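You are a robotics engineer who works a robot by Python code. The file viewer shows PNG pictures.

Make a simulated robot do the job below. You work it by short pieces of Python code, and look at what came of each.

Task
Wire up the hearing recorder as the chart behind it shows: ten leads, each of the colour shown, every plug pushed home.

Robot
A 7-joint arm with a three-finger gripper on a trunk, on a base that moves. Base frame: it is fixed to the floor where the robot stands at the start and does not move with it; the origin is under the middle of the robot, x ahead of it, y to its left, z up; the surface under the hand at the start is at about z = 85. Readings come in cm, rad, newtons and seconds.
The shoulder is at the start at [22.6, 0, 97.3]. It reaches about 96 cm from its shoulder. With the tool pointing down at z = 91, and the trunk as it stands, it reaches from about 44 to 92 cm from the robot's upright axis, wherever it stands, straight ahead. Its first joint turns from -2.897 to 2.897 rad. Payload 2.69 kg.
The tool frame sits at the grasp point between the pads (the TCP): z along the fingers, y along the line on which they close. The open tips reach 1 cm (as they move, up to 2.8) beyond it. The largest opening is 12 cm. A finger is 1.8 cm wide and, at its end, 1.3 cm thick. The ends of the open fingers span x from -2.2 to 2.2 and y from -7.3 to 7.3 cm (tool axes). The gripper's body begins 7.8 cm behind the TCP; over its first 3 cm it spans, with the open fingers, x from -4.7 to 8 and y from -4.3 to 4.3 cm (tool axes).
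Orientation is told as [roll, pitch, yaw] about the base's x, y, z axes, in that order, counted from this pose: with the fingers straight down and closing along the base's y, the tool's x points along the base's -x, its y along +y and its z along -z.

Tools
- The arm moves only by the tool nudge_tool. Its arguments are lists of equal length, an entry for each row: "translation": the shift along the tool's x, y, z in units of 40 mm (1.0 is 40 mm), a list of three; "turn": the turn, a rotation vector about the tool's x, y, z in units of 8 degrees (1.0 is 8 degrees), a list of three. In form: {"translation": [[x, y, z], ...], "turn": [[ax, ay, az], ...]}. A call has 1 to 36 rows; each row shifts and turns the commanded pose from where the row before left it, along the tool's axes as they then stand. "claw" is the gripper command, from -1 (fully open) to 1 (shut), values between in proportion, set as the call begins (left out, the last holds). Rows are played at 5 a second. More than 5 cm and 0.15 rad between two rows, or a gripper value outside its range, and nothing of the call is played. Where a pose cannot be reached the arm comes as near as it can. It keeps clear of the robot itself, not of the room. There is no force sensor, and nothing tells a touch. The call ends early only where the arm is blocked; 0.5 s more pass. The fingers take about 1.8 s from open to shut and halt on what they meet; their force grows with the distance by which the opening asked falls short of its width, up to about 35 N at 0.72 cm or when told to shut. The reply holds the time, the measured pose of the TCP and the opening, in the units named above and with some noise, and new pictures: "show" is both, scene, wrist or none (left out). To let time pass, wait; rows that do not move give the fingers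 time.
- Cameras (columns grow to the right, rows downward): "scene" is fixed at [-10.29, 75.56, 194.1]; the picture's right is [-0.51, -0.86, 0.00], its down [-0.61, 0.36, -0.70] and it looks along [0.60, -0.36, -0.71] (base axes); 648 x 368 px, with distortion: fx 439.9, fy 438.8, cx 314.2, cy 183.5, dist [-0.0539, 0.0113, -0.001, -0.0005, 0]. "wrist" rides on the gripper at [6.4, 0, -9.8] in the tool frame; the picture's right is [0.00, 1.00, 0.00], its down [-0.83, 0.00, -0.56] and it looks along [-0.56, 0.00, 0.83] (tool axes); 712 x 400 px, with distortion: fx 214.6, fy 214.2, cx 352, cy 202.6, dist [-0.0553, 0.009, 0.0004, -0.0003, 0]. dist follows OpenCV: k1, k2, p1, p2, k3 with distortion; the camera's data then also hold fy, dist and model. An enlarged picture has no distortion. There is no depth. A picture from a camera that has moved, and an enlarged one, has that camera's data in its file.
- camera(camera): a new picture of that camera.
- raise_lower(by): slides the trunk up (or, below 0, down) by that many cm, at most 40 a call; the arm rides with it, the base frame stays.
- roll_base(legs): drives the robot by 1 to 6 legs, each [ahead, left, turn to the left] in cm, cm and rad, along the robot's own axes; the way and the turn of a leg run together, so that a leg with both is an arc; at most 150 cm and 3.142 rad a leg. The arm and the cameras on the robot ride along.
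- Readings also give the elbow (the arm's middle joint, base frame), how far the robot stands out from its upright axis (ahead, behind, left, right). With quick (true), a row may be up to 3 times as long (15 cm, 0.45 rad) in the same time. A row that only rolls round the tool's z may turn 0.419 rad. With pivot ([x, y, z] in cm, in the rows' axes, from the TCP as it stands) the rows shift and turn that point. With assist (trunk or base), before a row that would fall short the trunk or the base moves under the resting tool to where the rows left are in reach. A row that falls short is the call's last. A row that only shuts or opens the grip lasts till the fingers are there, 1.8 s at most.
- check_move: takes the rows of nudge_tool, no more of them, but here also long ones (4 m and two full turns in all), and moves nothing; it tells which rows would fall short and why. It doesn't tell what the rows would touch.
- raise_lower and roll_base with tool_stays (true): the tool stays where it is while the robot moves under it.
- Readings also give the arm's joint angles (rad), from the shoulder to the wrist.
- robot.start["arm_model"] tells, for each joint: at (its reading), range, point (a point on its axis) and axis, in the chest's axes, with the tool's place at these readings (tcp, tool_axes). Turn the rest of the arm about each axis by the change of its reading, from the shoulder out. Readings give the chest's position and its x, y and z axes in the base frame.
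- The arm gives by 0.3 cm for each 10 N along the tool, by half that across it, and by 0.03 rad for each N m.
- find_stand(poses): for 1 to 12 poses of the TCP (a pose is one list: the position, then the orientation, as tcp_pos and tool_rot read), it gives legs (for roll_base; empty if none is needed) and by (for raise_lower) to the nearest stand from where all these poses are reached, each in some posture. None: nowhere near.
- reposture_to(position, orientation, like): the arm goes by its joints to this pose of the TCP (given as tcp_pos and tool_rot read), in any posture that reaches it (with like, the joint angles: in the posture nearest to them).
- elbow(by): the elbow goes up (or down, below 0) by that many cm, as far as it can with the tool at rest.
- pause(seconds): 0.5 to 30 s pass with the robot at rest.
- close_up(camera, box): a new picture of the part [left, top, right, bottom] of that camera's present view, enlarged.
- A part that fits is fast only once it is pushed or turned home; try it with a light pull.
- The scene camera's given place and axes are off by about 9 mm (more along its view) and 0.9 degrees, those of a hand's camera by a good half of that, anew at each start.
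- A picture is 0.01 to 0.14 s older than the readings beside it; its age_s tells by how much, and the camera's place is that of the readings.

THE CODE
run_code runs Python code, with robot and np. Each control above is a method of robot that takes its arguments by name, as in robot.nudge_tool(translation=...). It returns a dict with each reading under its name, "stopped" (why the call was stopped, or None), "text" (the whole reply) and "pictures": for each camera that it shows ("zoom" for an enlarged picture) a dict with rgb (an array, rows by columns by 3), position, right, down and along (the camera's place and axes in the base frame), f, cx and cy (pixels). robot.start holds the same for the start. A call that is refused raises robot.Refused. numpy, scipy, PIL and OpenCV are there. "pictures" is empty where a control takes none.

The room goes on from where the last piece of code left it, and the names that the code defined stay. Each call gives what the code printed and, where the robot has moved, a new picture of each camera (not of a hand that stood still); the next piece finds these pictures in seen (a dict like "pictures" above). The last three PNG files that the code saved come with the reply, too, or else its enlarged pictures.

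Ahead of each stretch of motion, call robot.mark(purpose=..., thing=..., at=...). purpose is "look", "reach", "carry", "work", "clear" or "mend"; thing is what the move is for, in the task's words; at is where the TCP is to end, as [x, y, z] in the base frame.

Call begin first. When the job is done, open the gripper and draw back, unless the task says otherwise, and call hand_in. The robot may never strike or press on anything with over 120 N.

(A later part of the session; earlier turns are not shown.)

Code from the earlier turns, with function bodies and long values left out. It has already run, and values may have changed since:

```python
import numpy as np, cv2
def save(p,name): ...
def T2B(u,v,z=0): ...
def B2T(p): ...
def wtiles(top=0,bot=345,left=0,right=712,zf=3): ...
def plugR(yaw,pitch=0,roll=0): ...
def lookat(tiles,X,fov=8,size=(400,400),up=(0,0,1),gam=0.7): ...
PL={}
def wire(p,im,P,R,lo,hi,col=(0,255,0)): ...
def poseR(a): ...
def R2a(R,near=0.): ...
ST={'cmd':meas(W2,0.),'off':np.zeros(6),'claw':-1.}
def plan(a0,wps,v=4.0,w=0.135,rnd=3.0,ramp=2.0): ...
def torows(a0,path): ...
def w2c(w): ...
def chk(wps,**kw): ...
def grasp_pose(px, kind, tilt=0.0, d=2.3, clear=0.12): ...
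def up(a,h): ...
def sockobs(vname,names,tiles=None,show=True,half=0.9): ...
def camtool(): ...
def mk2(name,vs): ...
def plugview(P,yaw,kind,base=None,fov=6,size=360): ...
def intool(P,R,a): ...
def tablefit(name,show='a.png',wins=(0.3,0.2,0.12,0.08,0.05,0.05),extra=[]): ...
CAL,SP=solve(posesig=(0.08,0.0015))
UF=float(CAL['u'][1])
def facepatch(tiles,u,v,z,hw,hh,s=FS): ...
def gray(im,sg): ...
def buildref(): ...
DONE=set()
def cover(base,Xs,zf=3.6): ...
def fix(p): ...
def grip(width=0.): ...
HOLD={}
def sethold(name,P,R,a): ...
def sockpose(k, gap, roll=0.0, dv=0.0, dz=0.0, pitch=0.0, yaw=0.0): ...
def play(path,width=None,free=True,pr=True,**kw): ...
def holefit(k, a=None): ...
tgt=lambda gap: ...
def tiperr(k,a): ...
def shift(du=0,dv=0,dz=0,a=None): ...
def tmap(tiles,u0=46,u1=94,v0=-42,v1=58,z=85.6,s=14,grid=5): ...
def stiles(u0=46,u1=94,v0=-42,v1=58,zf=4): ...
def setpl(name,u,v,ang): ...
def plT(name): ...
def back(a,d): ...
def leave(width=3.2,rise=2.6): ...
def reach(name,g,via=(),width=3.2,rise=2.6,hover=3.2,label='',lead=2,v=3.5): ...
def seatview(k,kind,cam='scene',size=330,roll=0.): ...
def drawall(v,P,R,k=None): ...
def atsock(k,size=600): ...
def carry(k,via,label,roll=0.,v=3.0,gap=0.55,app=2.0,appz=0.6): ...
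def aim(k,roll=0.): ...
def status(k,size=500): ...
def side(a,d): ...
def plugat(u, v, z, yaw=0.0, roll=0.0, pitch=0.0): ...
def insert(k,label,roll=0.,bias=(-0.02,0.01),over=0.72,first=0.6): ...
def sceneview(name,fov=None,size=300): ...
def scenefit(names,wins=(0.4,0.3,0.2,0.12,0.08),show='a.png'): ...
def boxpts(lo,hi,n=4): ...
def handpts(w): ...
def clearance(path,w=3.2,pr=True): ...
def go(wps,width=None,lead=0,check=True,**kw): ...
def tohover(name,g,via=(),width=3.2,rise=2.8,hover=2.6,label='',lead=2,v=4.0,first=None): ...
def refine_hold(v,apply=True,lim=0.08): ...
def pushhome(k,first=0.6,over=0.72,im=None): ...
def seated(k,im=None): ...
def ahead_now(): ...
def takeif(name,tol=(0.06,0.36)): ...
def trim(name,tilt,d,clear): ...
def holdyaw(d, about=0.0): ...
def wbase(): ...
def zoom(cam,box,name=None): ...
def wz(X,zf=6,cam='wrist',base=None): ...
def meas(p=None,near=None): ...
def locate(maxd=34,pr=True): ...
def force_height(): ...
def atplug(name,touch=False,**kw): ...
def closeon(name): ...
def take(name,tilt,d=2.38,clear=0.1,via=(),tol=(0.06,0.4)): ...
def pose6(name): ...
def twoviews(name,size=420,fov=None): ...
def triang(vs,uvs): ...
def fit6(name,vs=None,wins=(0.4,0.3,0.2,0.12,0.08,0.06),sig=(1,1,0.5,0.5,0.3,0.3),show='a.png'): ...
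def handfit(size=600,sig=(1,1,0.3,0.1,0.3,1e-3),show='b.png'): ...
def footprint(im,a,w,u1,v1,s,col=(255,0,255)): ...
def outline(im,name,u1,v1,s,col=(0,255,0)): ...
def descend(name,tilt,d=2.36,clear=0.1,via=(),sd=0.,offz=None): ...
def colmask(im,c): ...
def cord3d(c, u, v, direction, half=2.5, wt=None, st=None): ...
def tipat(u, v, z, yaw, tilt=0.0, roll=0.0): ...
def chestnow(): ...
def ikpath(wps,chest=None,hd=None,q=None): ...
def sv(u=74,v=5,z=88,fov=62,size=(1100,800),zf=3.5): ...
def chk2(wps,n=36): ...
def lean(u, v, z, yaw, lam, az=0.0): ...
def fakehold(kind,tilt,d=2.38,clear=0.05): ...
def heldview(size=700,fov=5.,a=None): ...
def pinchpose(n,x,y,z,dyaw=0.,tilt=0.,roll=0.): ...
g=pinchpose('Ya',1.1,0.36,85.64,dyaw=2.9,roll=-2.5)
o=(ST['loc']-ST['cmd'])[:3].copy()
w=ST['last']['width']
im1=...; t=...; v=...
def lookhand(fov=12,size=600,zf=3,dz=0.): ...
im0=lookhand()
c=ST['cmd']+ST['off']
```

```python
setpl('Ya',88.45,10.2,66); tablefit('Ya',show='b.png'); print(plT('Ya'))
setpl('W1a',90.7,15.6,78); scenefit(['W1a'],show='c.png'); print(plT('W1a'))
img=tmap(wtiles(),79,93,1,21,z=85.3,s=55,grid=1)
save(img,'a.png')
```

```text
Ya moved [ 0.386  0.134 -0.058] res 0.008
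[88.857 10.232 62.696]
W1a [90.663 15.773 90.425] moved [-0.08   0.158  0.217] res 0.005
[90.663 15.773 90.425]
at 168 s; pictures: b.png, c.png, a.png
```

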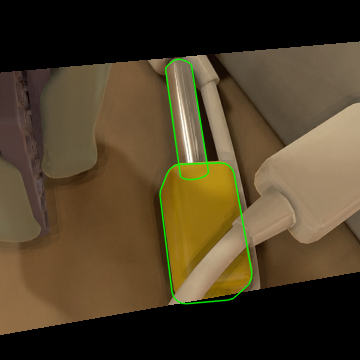

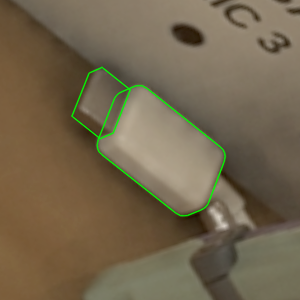

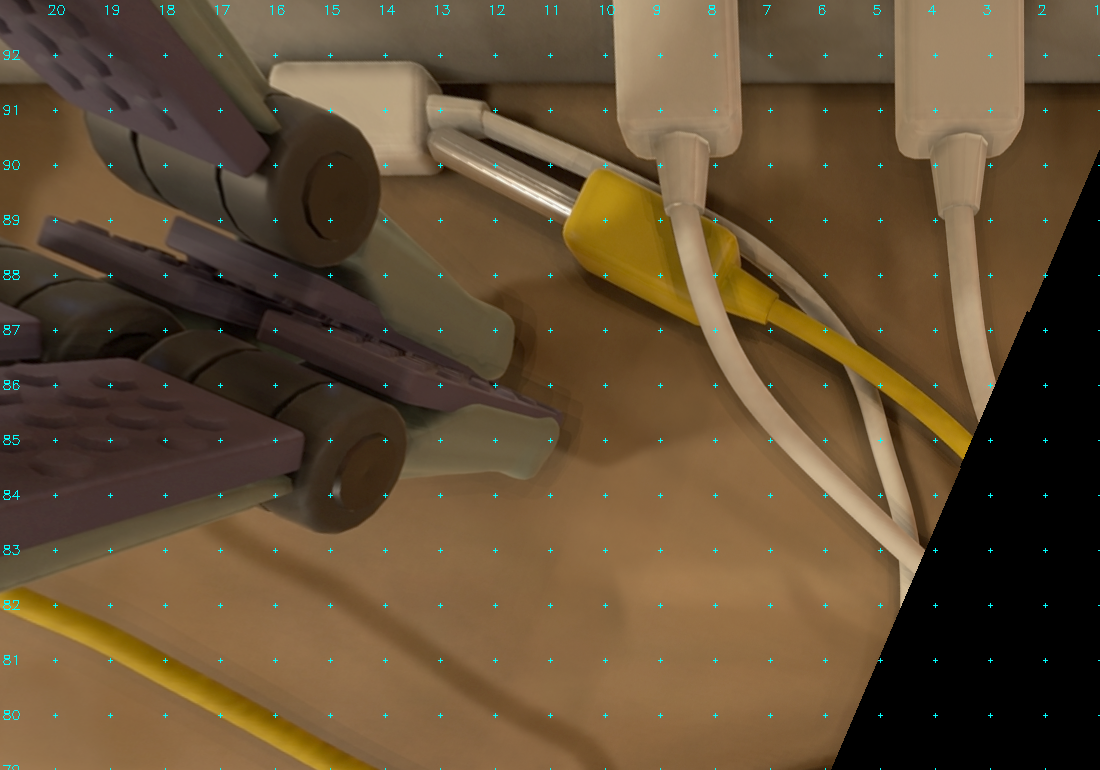

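```python
print(B2T(SP['VID']), UF)
def thumbat(u,v,z,yaw,leandeg,w):
    # middle of the thumb's pad edge at (u,v,z)
    a=tipat(u,v,z,yaw,0,-leandeg); a[:3]+=poseR(a)[:,1]*w/2; return a
gY=thumbat(89.92,10.32,85.66,87,6.6,3.3); print(B2T(gY[:3]+2.8*poseR(gY)[:,2]))
def fingpts(a,w):
    R=poseR(a); f=lambda p:B2T(a[:3]+R@np.array(p))
    return dict(th_out_rear=f([0.9,-w/2-1.29,2.8]),th_out_front=f([-0.9,-w/2-1.29,2.8]),kn_front=f([-0.95,-w/2-2.03,-2.4]),near_out=f([2.2,w/2+1.29,2.8]),near_in_rear=f([2.2,w/2,2.8]))
print(fingpts(gY,3.3))
h1=shift(-0.25,1.0,1.2,a=gY); c=ST['cmd']+ST['off']
ST['off']=np.r_[-0.08,-0.02,0,0,0,0]
robot.mark(purpose='mend',thing='yellow lead, free plug (by its front corner)',at=gY[:3].tolist())
wps=[shift(0.2,0,1.3,a=c),h1]
print(chk2(wps))
go(wps,width=3.3,v=[1.0,1.0],ramp=1.5)
a=locate(); print(fingpts(a,3.3))
tablefit('Ya',show='b.png'); print(plT('Ya'))
save(lookhand(11,800),'a.png')
```

```text
[91.576  8.297 88.104] 91.57592677305767
[88.283 10.406 85.47 ]
{'th_out_rear': array([91.153,  9.354, 85.808]), 'th_out_front': array([91.247, 11.152, 85.808]), 'kn_front': array([91.387, 11.194, 91.059]), 'near_out': array([85.252,  8.362, 85.132]), 'near_in_rear': array([86.531,  8.295, 85.281])}
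every row is in reach
clear [(('fing', 'rec'), 0.43, 5), (('bump', 'cam'), 3.59, 1), (('bump', 'lens'), 4.33, 0)]
t 169.9 rows 6 w 3.26 err [-0.018 -0.157 -0.077 -0.002  0.002 -0.   ] q [ 0.57  1.78 -1.4   1.52  1.68 -1.68 -0.54] elb [ 65.   0. 106.]
loc n=3 rms 0.003 d [-0.08  0.12 -0.06] sd [0.03 0.02 0.04] | T [87.65 11.38 89.32] -cmd [-0.133 -0.073 -0.137 -0.002  0.001  0.   ]
{'th_out_rear': array([90.836, 10.314, 86.87 ]), 'th_out_front': array([90.934, 12.111, 86.873]), 'kn_front': array([91.074, 12.146, 92.123]), 'near_out': array([84.933,  9.333, 86.193]), 'near_in_rear': array([86.213,  9.264, 86.341])}
Ya moved [ 0.114  0.04  -0.016] res 0.008
[88.978 10.241 61.804]
at 170 s; pictures: scene, wrist, b.png, a.png
```

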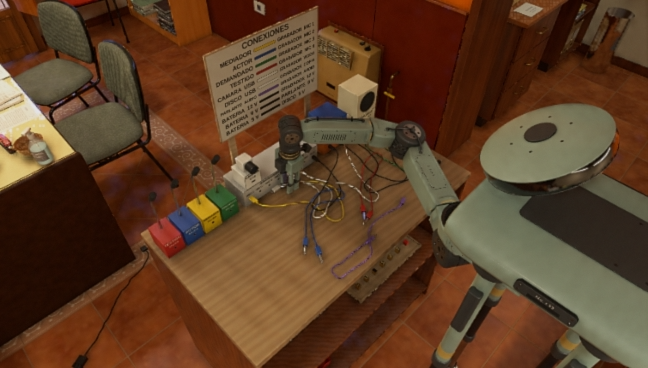

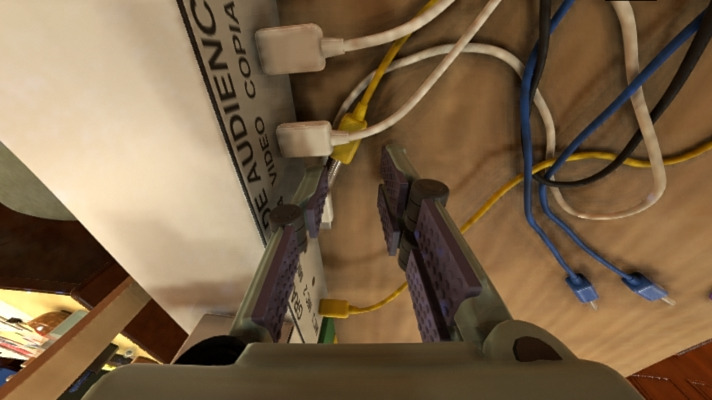

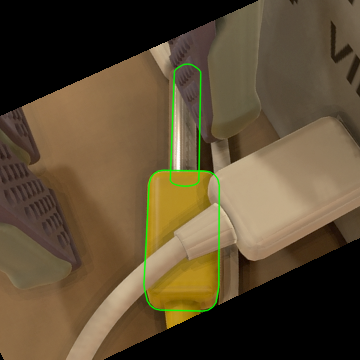

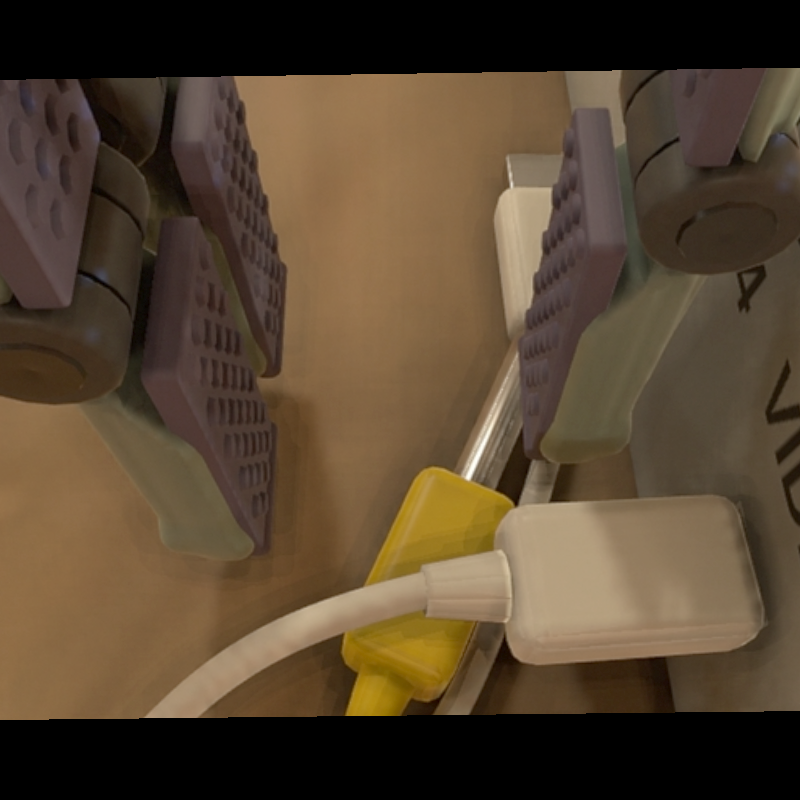

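```python
ST['off']=np.r_[(ST['loc']-ST['cmd'])[:3]*[1,1,0.6],0,0,0]
gY=thumbat(89.95,10.30,85.66,87,6.6,3.3)
go([up(gY,0.9),gY],v=0.7,ramp=1.2)
a=locate(); print(fingpts(a,3.3))
save(lookhand(9,800,4),'a.png')
```

```text
clear [(('fing', 'rec'), 0.17, 2), (('bump', 'cam'), 4.48, 0), (('palm', 'rec'), 4.69, 3)]
t 171.0 rows 4 w 3.26 err [ 0.017 -0.064 -0.125 -0.003  0.001  0.001] q [ 0.59  1.77 -1.41  1.52  1.66 -1.68 -0.56] elb [ 65.  -0. 105.]
loc n=8 rms 0.013 d [-0.13  0.01  0.16] sd [0.03 0.01 0.03] | T [88.03 10.37 88.36] -cmd [-0.088 -0.096  0.025 -0.004  0.    -0.001]
{'th_out_rear': array([91.216,  9.287, 85.918]), 'th_out_front': array([91.319, 11.084, 85.918]), 'kn_front': array([91.455, 11.126, 91.169]), 'near_out': array([85.311,  8.321, 85.238]), 'near_in_rear': array([86.591,  8.248, 85.387])}
at 171 s; pictures: scene, wrist, a.png
```

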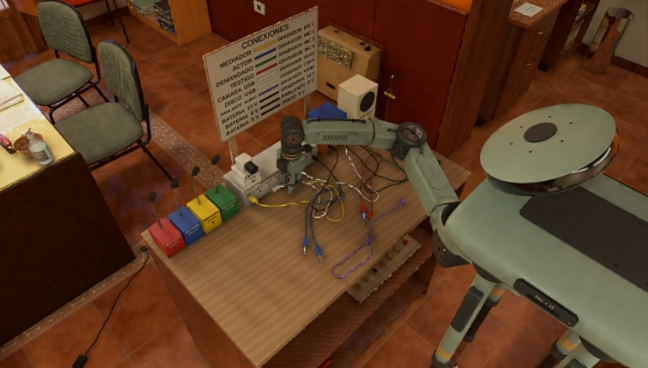

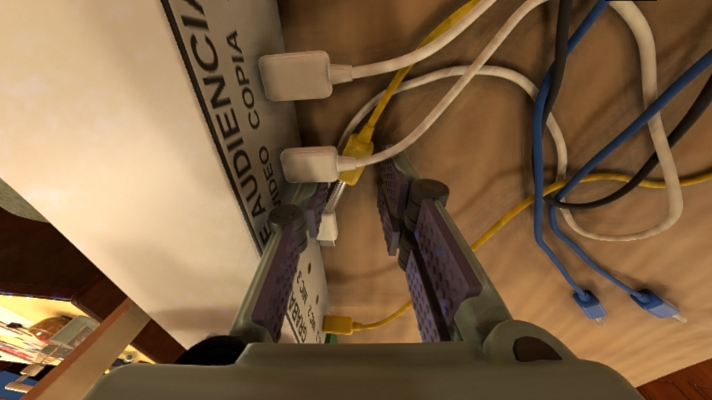

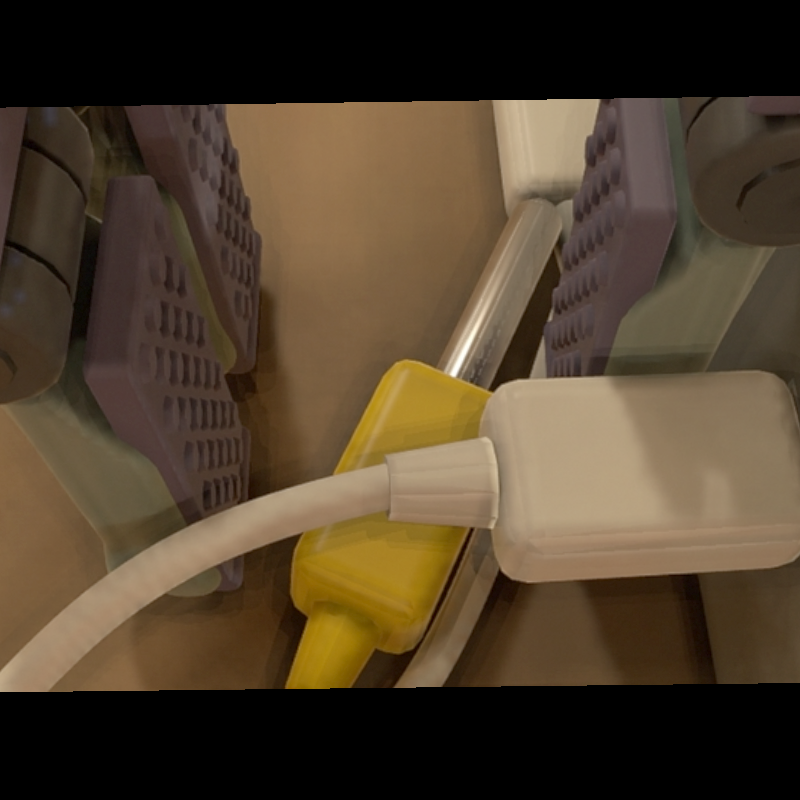

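```python
play([shift(-0.4,0.03,-0.05),shift(-0.8,0.06,-0.1)],pr=False); grip(0.)
a=locate()
save(lookhand(9,800,4),'a.png')
```

```text
t 172.8 width 1.55 None
loc n=8 rms 0.010 d [-0.1   0.08 -0.05] sd [0.02 0.02 0.03] | T [87.14 10.44 88.29] -cmd [-0.172 -0.109  0.061 -0.007 -0.003  0.001]
at 173 s; pictures: scene, wrist, a.png
```

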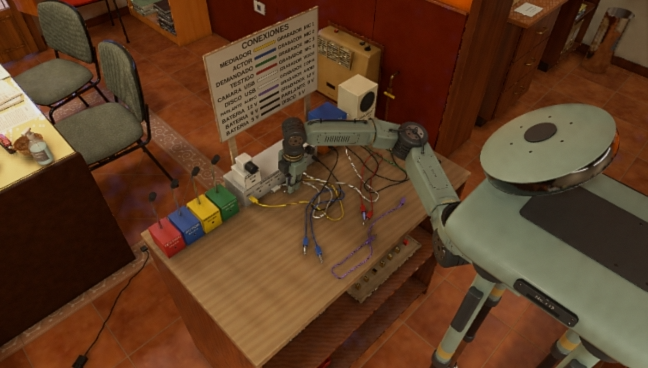

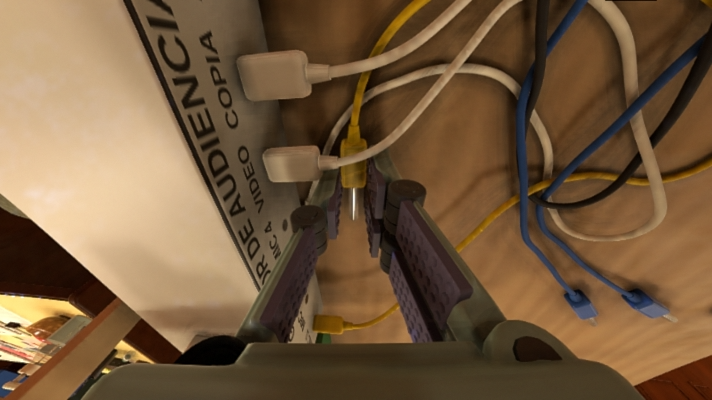

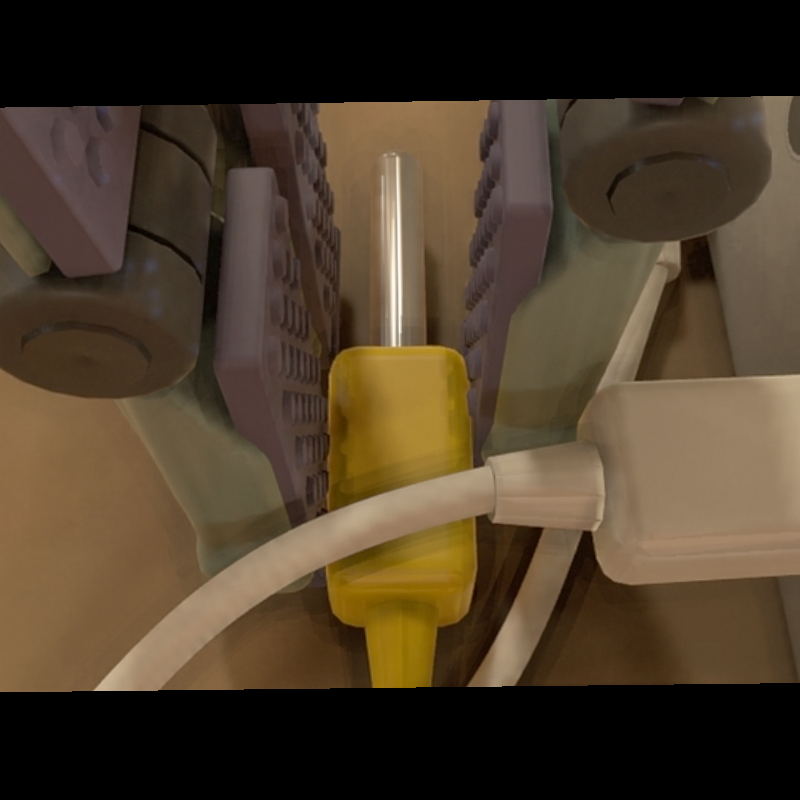

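```python
ST['off']=np.r_[(ST['loc']-ST['cmd'])[:3]*[1,1,0],0,0,0]
c=ST['cmd']+ST['off']
tgt=tipat(86.0,16.1,85.52,70)
robot.mark(purpose='carry',thing='yellow lead, free plug (out into the open)',at=tgt[:3].tolist())
go([shift(-0.5,0.9,0.35,a=c),up(tipat(86.2,14.6,85.5,76,0,-2),0.5),tgt],v=[1.0,1.8,1.0],ramp=1.5)
grip(2.9)
a=locate()
setpl('Ya',86.15,16.4,70); tablefit('Ya',show='b.png'); print(plT('Ya'))
save(lookhand(13,700,2.5),'a.png')
```

```text
clear [(('bump', 'lens'), 1.26, 5), (('fing', 'rec'), 1.61, 0), (('palm', 'cam'), 2.22, 5)]
t 174.4 rows 6 w 1.55 err [ 0.12  -0.228 -0.057  0.002  0.002 -0.002] q [ 0.45  1.78 -1.43  1.44  1.76 -1.73 -0.21] elb [ 66.   4. 105.]
t 175.1 width 2.87 None
loc n=6 rms 0.013 d [-0.15  0.15  0.09] sd [0.03 0.02 0.02] | T [86.03 16.05 88.33] -cmd [-0.128 -0.145  0.01   0.002 -0.001 -0.003]
Ya moved [-0.016 -0.019 -0.014] res 0.006
[86.129 16.386 69.191]
at 175 s; pictures: scene, wrist, b.png, a.png
```

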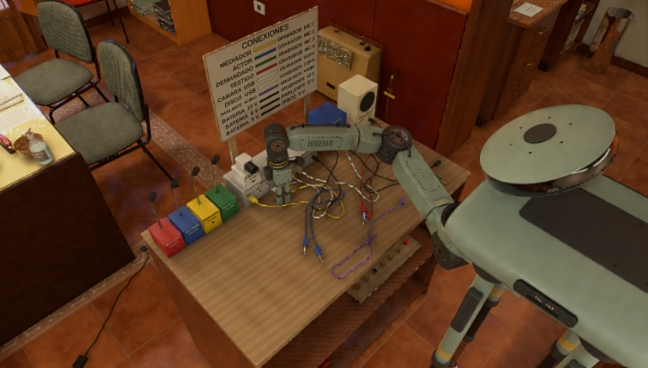

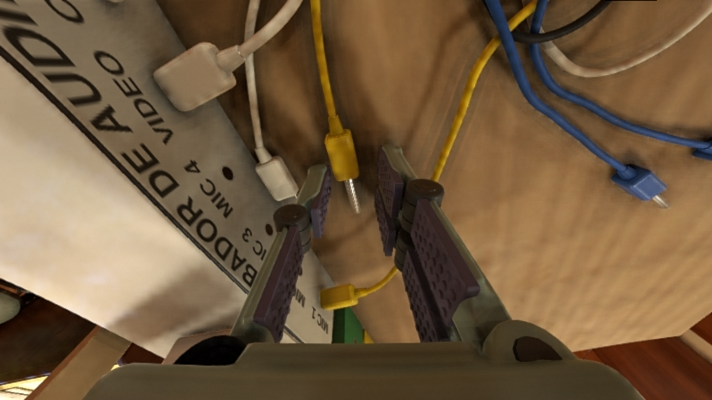

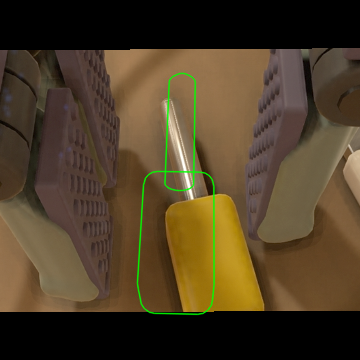

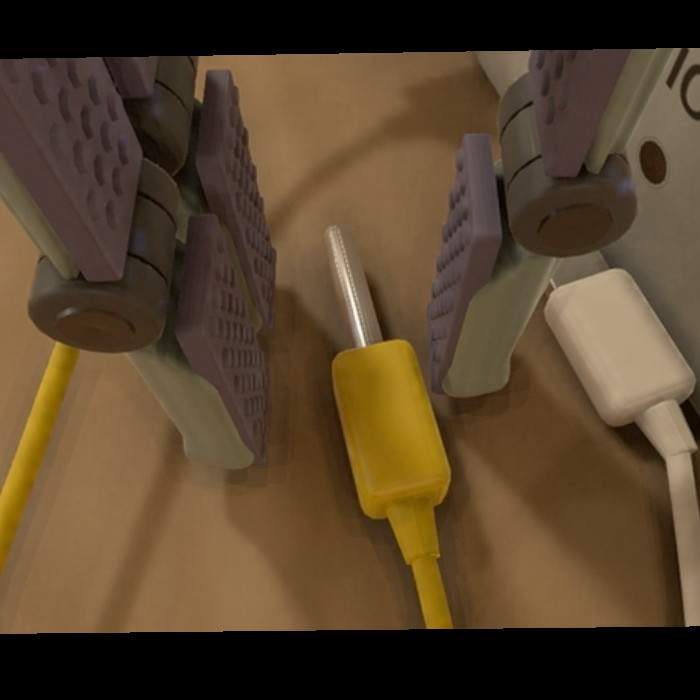

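```python
setpl('Ya',86.35,15.6,82); tablefit('Ya',show='b.png',wins=(0.4,0.3,0.2,0.12,0.08,0.05,0.05)); print(plT('Ya'))
img=tmap(stiles(62,95,-8,45,zf=5),62,95,-8,45,s=26)
save(img,'a.png')
```

```text
Ya moved [-0.106 -0.004  0.008] res 0.008
[86.246 15.623 82.452]
at 175 s; pictures: b.png, a.png
```

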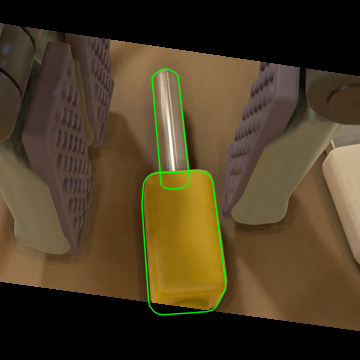

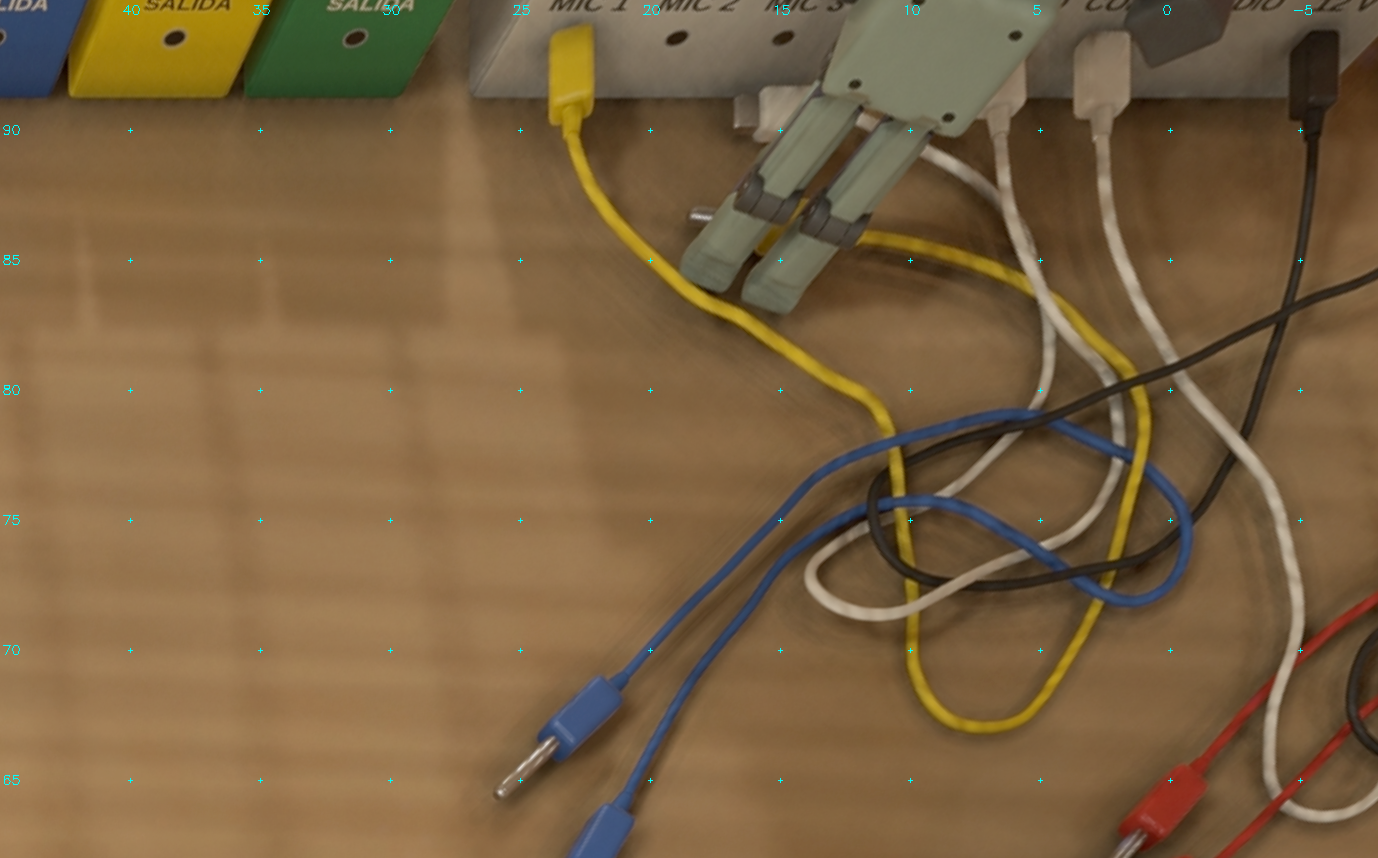

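```python
g=grasp_pose(PL['Ya'],'jack',tilt=0.105,d=2.38,clear=0.1)
robot.mark(purpose='reach',thing='yellow lead, free plug',at=g[:3].tolist())
take('Ya',0.105,2.38,0.1)
```

```text
clear [(('bump', 'lens'), 1.65, 0), (('fing', 'rec'), 2.1, 0), (('bump', 'cam'), 2.47, 0)]
t 176.4 rows 5 w 2.87 err [ 0.01  -0.194  0.057  0.003  0.003 -0.002] q [ 0.57  1.73 -1.37  1.52  1.76 -1.68 -0.46] elb [ 65.   0. 104.]
loc n=6 rms 0.015 d [-0.07  0.11 -0.02] sd [0.03 0.01 0.03] | T [85.95 12.99 88.1 ] -cmd [-0.077 -0.109  0.037  0.002  0.002 -0.002]
Ya moved [ 0.051  0.085 -0.02 ] res 0.021
plug in tool [-2.455 -0.008  2.626] yaw -0.023
ahead 0.24 lowest corner 0.08
hold [-2.455 -0.008  2.626] ypr [-0.023  0.107 -0.   ]
pin dy [np.float64(-0.178), np.float64(0.096)] body front dx -0.054
t 177.4 width 1.52 None
hold [-2.425 -0.01   2.607] ypr [-0.023  0.108 -0.   ]
hand moved [-0.006  0.031 -0.017]
pin dy [np.float64(0.008), np.float64(0.006)] body front dx -0.054
at 177 s; pictures: scene, wrist, a.png
```

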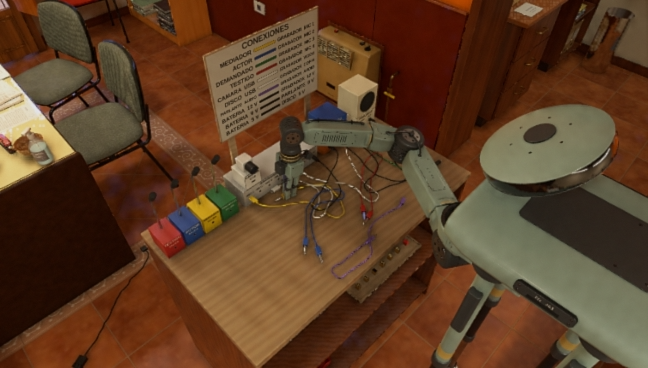

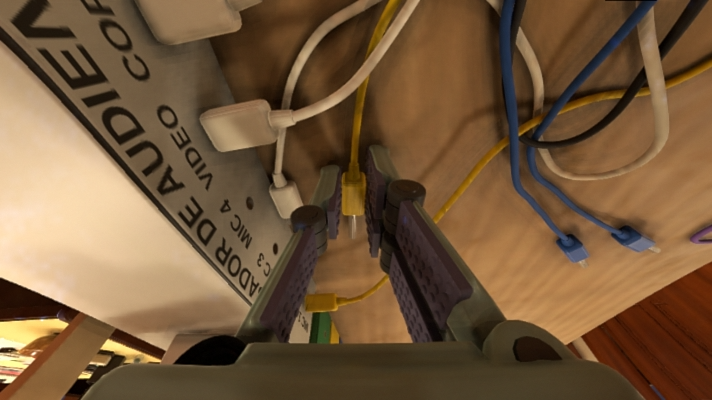

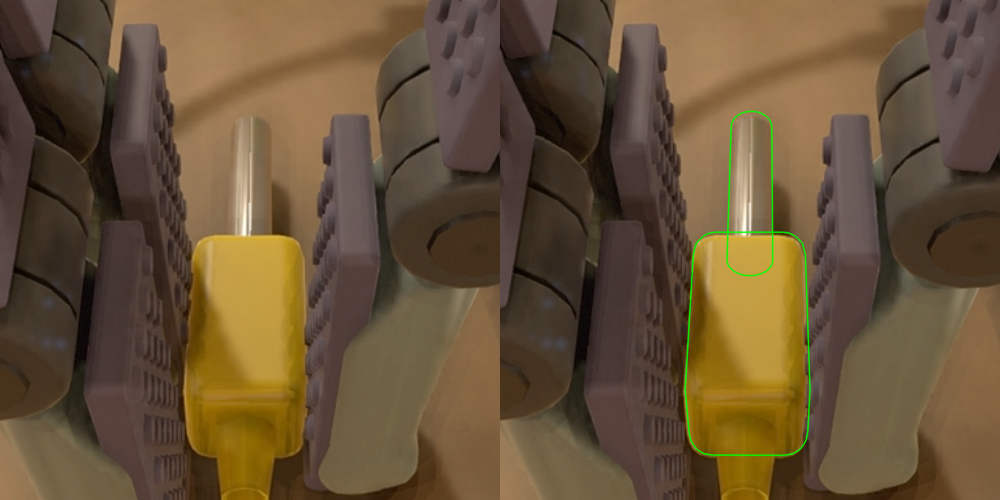

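```python
HOLD['p']=HOLD['p']-0.045*HOLD['R'][:,0]; HOLD['dx0']=0.
via=[plugat(85.3,16.3,89.3,80),plugat(83.5,26,90.3,52),plugat(83.5,35.5,89.6,14)]
r=chk2(via+[sockpose('MED',0.55),sockpose('MED',-3.7)]); print(r)
if r.startswith('every row'):
    carry('MED',via,'yellow lead to MEDIADOR',v=3.0)
    o=refine_hold(ST['v'],False)
```

```text
every row is in reach
clear [(('fing', 'rec'), 2.51, 0), (('palm', 'lens'), 2.81, 4), (('bump', 'lens'), 3.48, 3)]
t 181.0 rows 16 w 1.52 err [ 0.106 -0.137 -0.095  0.005 -0.002 -0.001] q [-0.15  1.87 -1.61  0.97  1.74 -1.66  1.12] elb [ 61.  25. 108.]
loc n=15 rms 0.011 d [-0.2   0.07  0.1 ] sd [0.02 0.01 0.03] | T [85.47 39.19 90.38] -cmd [-0.105 -0.123  0.001  0.003 -0.002 -0.   ]
hole [ 0.022  0.014 -0.003  0.004] tip [-0.527  0.032 -0.066]
pin dy [np.float64(0.016), np.float64(0.012)] body front dx -0.018
at 181 s; pictures: scene, wrist, a.png
```

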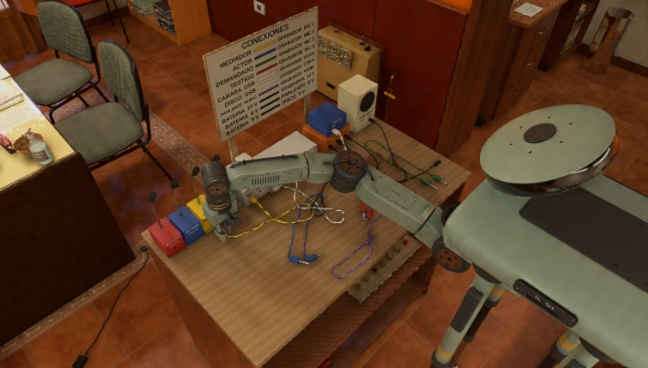

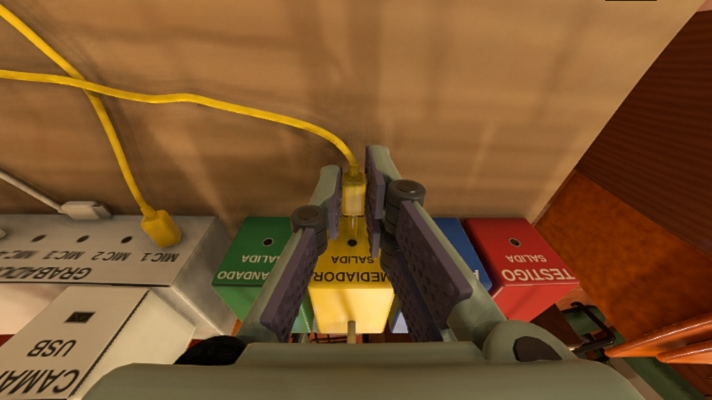

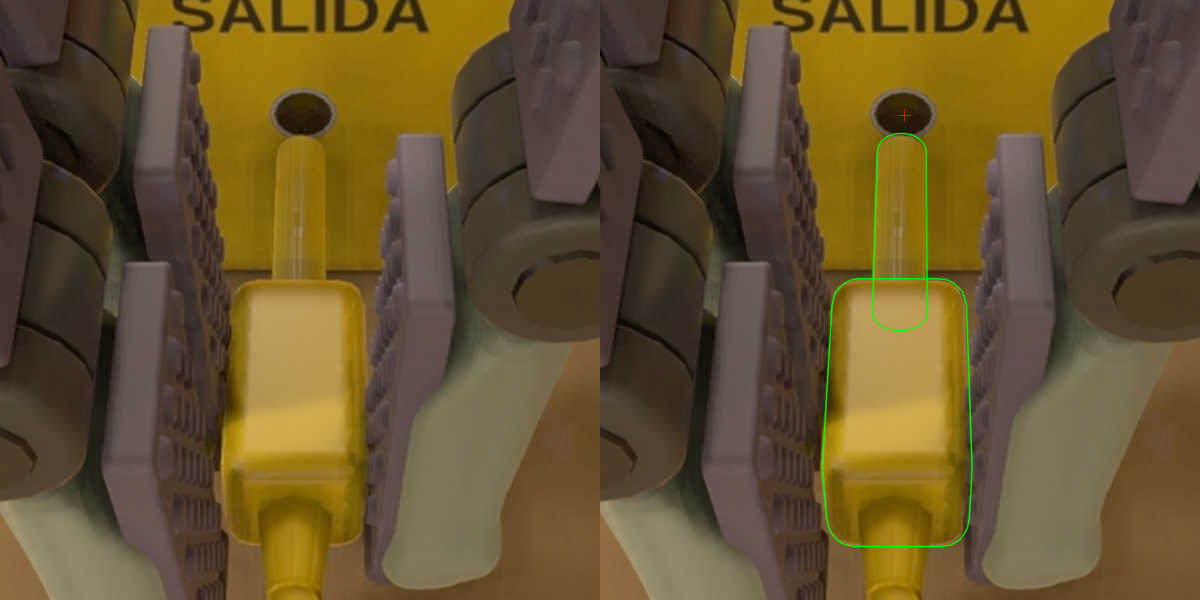

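```python
ok=insert('MED','yellow lead into MEDIADOR',first=0.7,over=0.75); print(ok,DONE)
img=tmap(stiles(48,95,-42,60),48,95,-42,60,s=14)
save(img,'b.png')
```

```text
trim v -0.009 z 0.080
pin dy [np.float64(0.016), np.float64(0.048)] body front dx -0.006
entered [ 0.679 -0.016  0.08 ] +dx 0.67
t 184.3 rows 9 w 1.52 err [ 0.204 -0.027  0.059  0.004  0.     0.   ] q [-0.25  1.85 -1.64  0.74  1.72 -1.68  0.98] elb [ 59.  28. 107.]
loc n=9 rms 0.011 d [-0.23  0.04 -0.01] sd [0.02 0.02 0.02] | T [88.91 39.21 90.5 ] -cmd [-0.022 -0.068  0.046  0.002 -0.    -0.001]
pin dy [np.float64(0.13), np.float64(0.148)] body front dx -0.03
tip [2.929 0.025 0.08 ] gap to face -0.021
True {'VID', 'P9', 'B12', 'MED', 'COP', 'DU', 'M1', 'B9', 'B5', 'G12'}
at 184 s; pictures: scene, wrist, a.png, b.png
```

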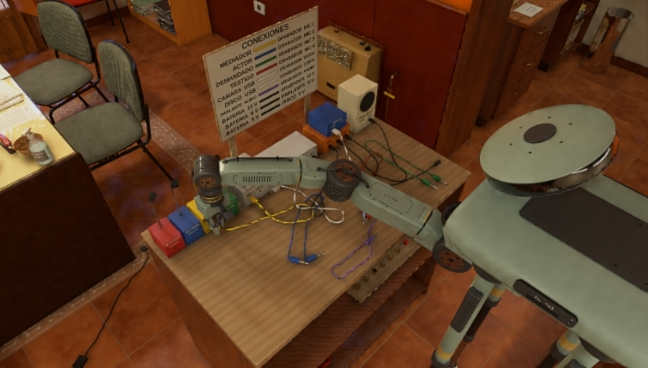

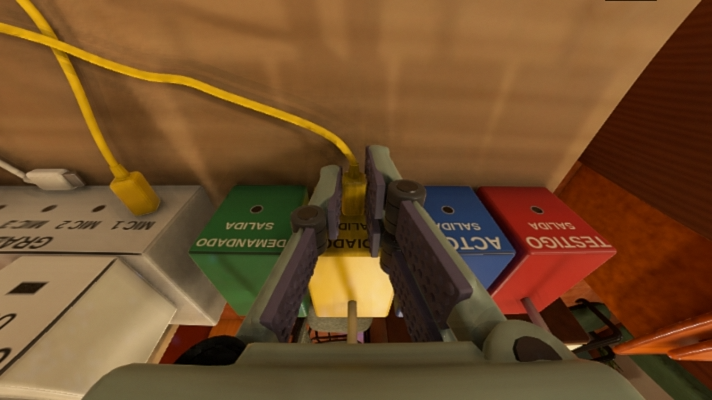

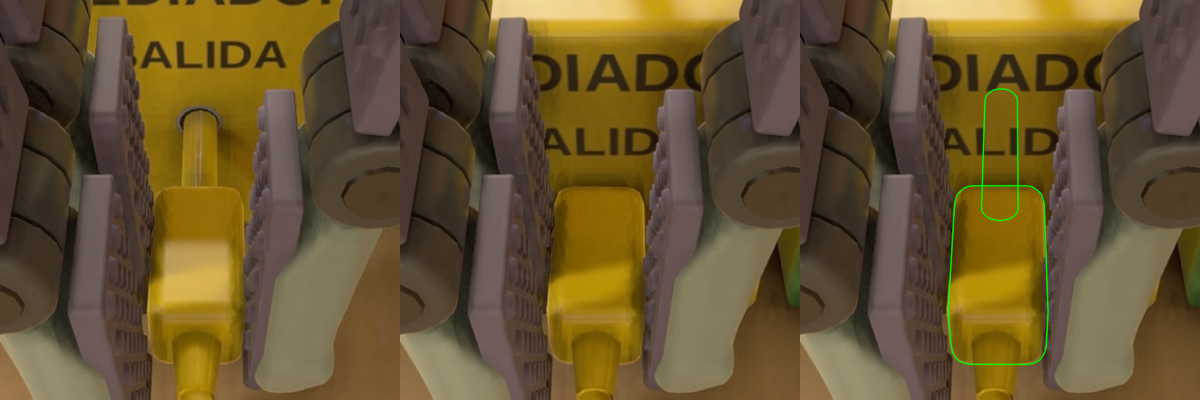

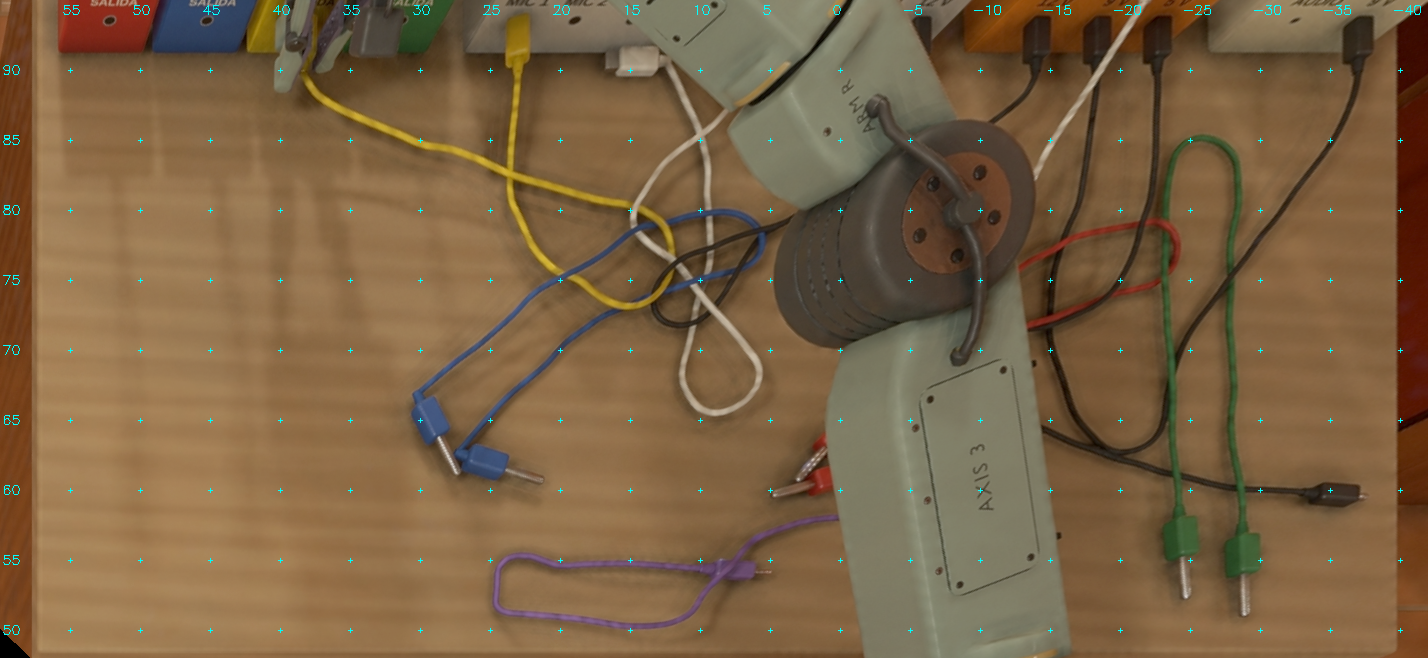

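```python
img=tmap(stiles(57,95,0,36,zf=6),57,95,0,36,s=30,grid=2)
save(img,'a.png')
setpl('Ba',63.3,28.7,-152); setpl('Bb',61.4,23.5,-105); setpl('W1a',90.66,15.8,90)
scenefit(['Ba','Bb','W1a'],show='b.png')
save(sv(86,12,87,14,(900,800),6),'c.png')
```

```text
Ba [  63.657   28.708 -152.198] moved [ 0.343  0.099 -0.003] res 0.011
Bb [  61.504   24.139 -107.648] moved [-0.061  0.645 -0.046] res 0.013
W1a [90.662 15.821 90.576] moved [-0.004  0.021  0.01 ] res 0.006
at 184 s; pictures: a.png, b.png, c.png
```

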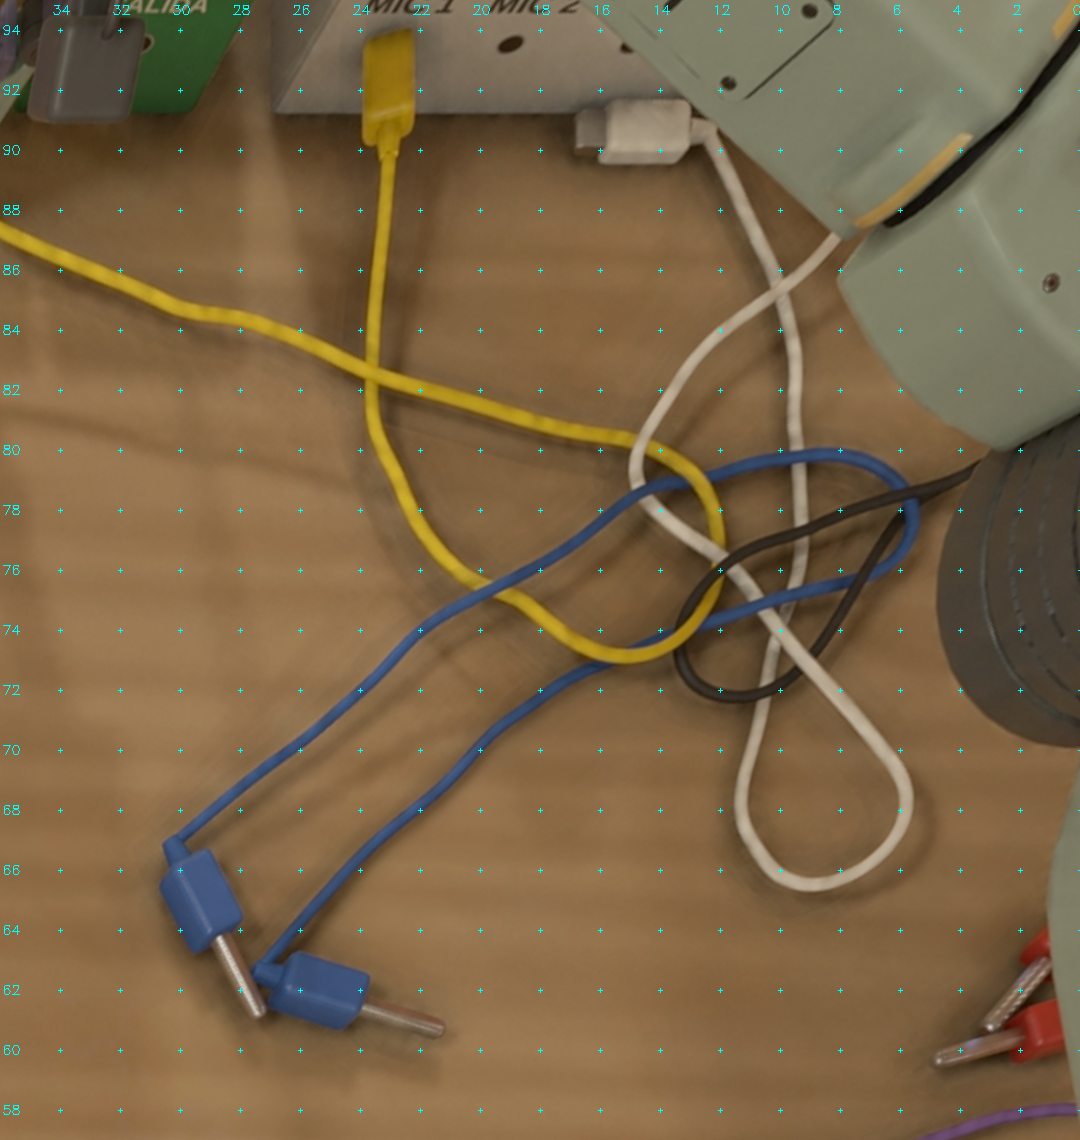

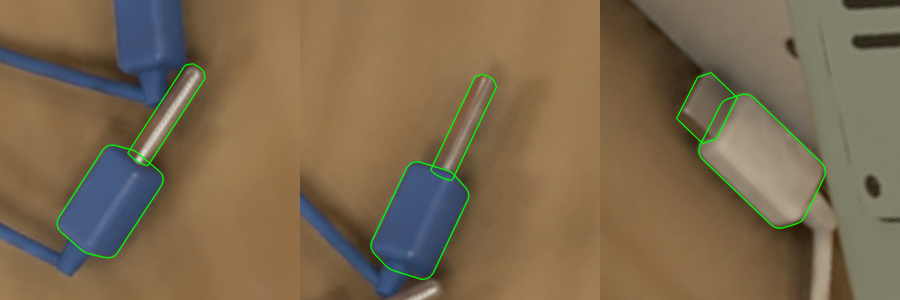

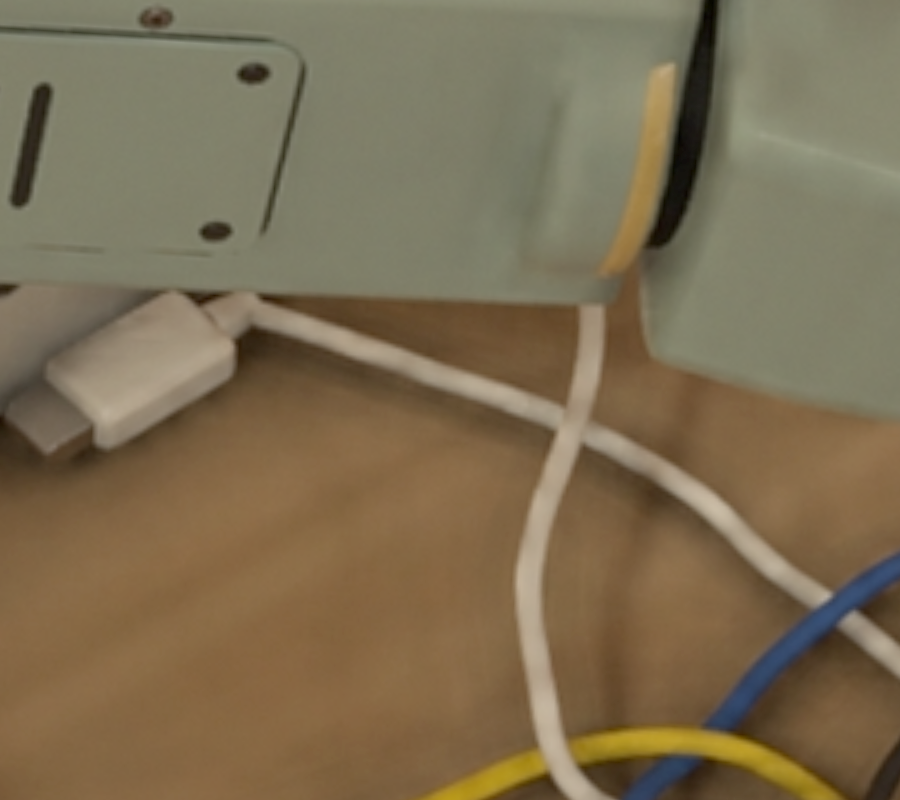

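```python
setpl('Ba',63.657,28.708,207.8)
g=grasp_pose(PL['Ba'],'jack',tilt=0.15,d=1.3,clear=0.1)
c=ST['cmd']+ST['off']
wps=[back(up(c,2.8),0.6),tipat(77,35,92,90,7,0),tipat(68,31,91,180,8,0),up(g,2.6),g]
print(chk2(wps))
print(robot.start['arm_model']['joints'] if 'joints' in robot.start['arm_model'] else robot.start['arm_model'])
try: print(ikpath(wps))
except Exception as e: print(e)
save(np.zeros((10,10,3),np.uint8),'a.png')
```

```text
every row is in reach
{'at': [0.97529, 1.91585, -0.87965, 2.22669, -0.85259, 1.84342, -1.66155], 'range': [[-2.86234, 2.86234], [-1.15192, 2.16421], [-2.56563, 2.56563], [0.03491, 2.56563], [-2.86234, 2.86234], [-2.00713, 2.00713], [-3.00197, 3.00197]], 'point': [[10.0, 0.0, 10.0], [10.0, 0.0, 0.0], [15.7, -8.41, 3.65], [30.83, -25.89, 14.29], [34.43, -15.71, 19.63], [36.57, 7.77, 26.22], [36.57, 7.77, 19.22]], 'axis': [[0.0, 0.0, -1.0], [-0.8278, -0.561, 0.0], [0.5279, -0.779, 0.3383], [-0.6739, -0.1418, 0.7251], [0.0877, 0.9591, 0.2691], [-0.9958, 0.0911, -0.0002], [0.0002, -0.0002, -1.0]], 'slides': [False, False, False, False, False, False, False], 'tcp': [36.58, 7.77, 2.68], 'tool_axes': [[-1.0, 0.0005, -0.0002], [0.0005, 1.0, -0.0002], [0.0002, -0.0002, -1.0]]}
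[88. 39. 93.] [-0.24  1.89 -1.62  0.75  1.73 -1.71  0.99] err 0.00 elbow [ 64.  11. 109.]
[77. 35. 95.] [ 0.12  1.81 -1.3   1.41  1.8  -1.75 -0.21] err 0.00 elbow [ 66.  -1. 107.]
[68. 31. 94.] [ 0.13  1.68 -1.16  1.63  1.86 -1.97 -1.54] err 0.00 elbow [ 67.  -2. 103.]
[65. 30. 91.] [ 0.15  1.61 -1.17  1.77  1.85 -2.01 -1.92] err 0.00 elbow [ 67.  -2. 100.]
[65. 30. 88.] [ 0.16  1.57 -1.21  1.8   1.81 -1.98 -1.92] err 0.00 elbow [67. -3. 99.]
None
at 184 s; pictures: scene, wrist, a.png
```

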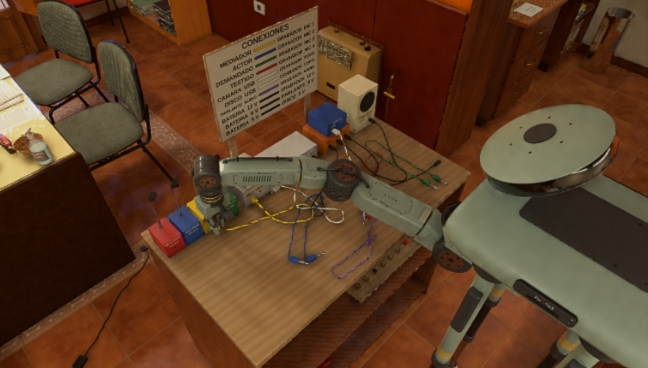

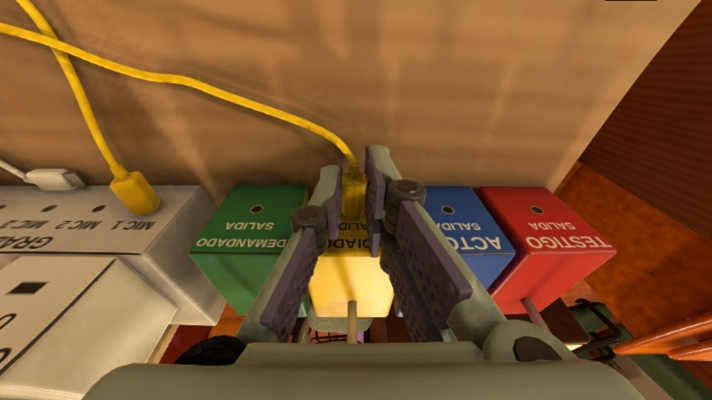

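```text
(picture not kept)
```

```python
ST['off']=np.r_[-0.03,-0.05,0,0,0,0]
tohover('Ba',g,via=[tipat(79,36,92,75,7,0),tipat(67.5,30.7,90.5,178,8,0)],width=2.7,label='blue lead, first plug')
img=tmap(wtiles(),58,71,21,35,z=85.5,s=55,grid=1)
footprint(img,g,2.7,71,35,55); save(img,'b.png')
```

```text
clear [(('fing', 'mics'), 0.29, 0), (('bump', 'necks'), 1.54, 0), (('wrist', 'necks'), 2.64, 0)]
t 191.6 rows 33 w 2.70 err [ 0.015 -0.13  -0.187  0.004 -0.002  0.004] q [ 0.22  1.86 -1.38  1.77  2.02 -1.77 -2.02] elb [ 64.  12. 108.]
loc n=0 rms 0.000 d [-0.01  0.05  0.12] sd [0.08 0.08 0.11] | T [65.19 29.47 90.73] -cmd [-0.013 -0.082 -0.071  0.004 -0.002  0.004]
Ba moved [ 0.062  0.09  -0.012] res 0.003
[ 63.74   28.779 207.119]
at 192 s; pictures: scene, wrist, a.png, b.png
```

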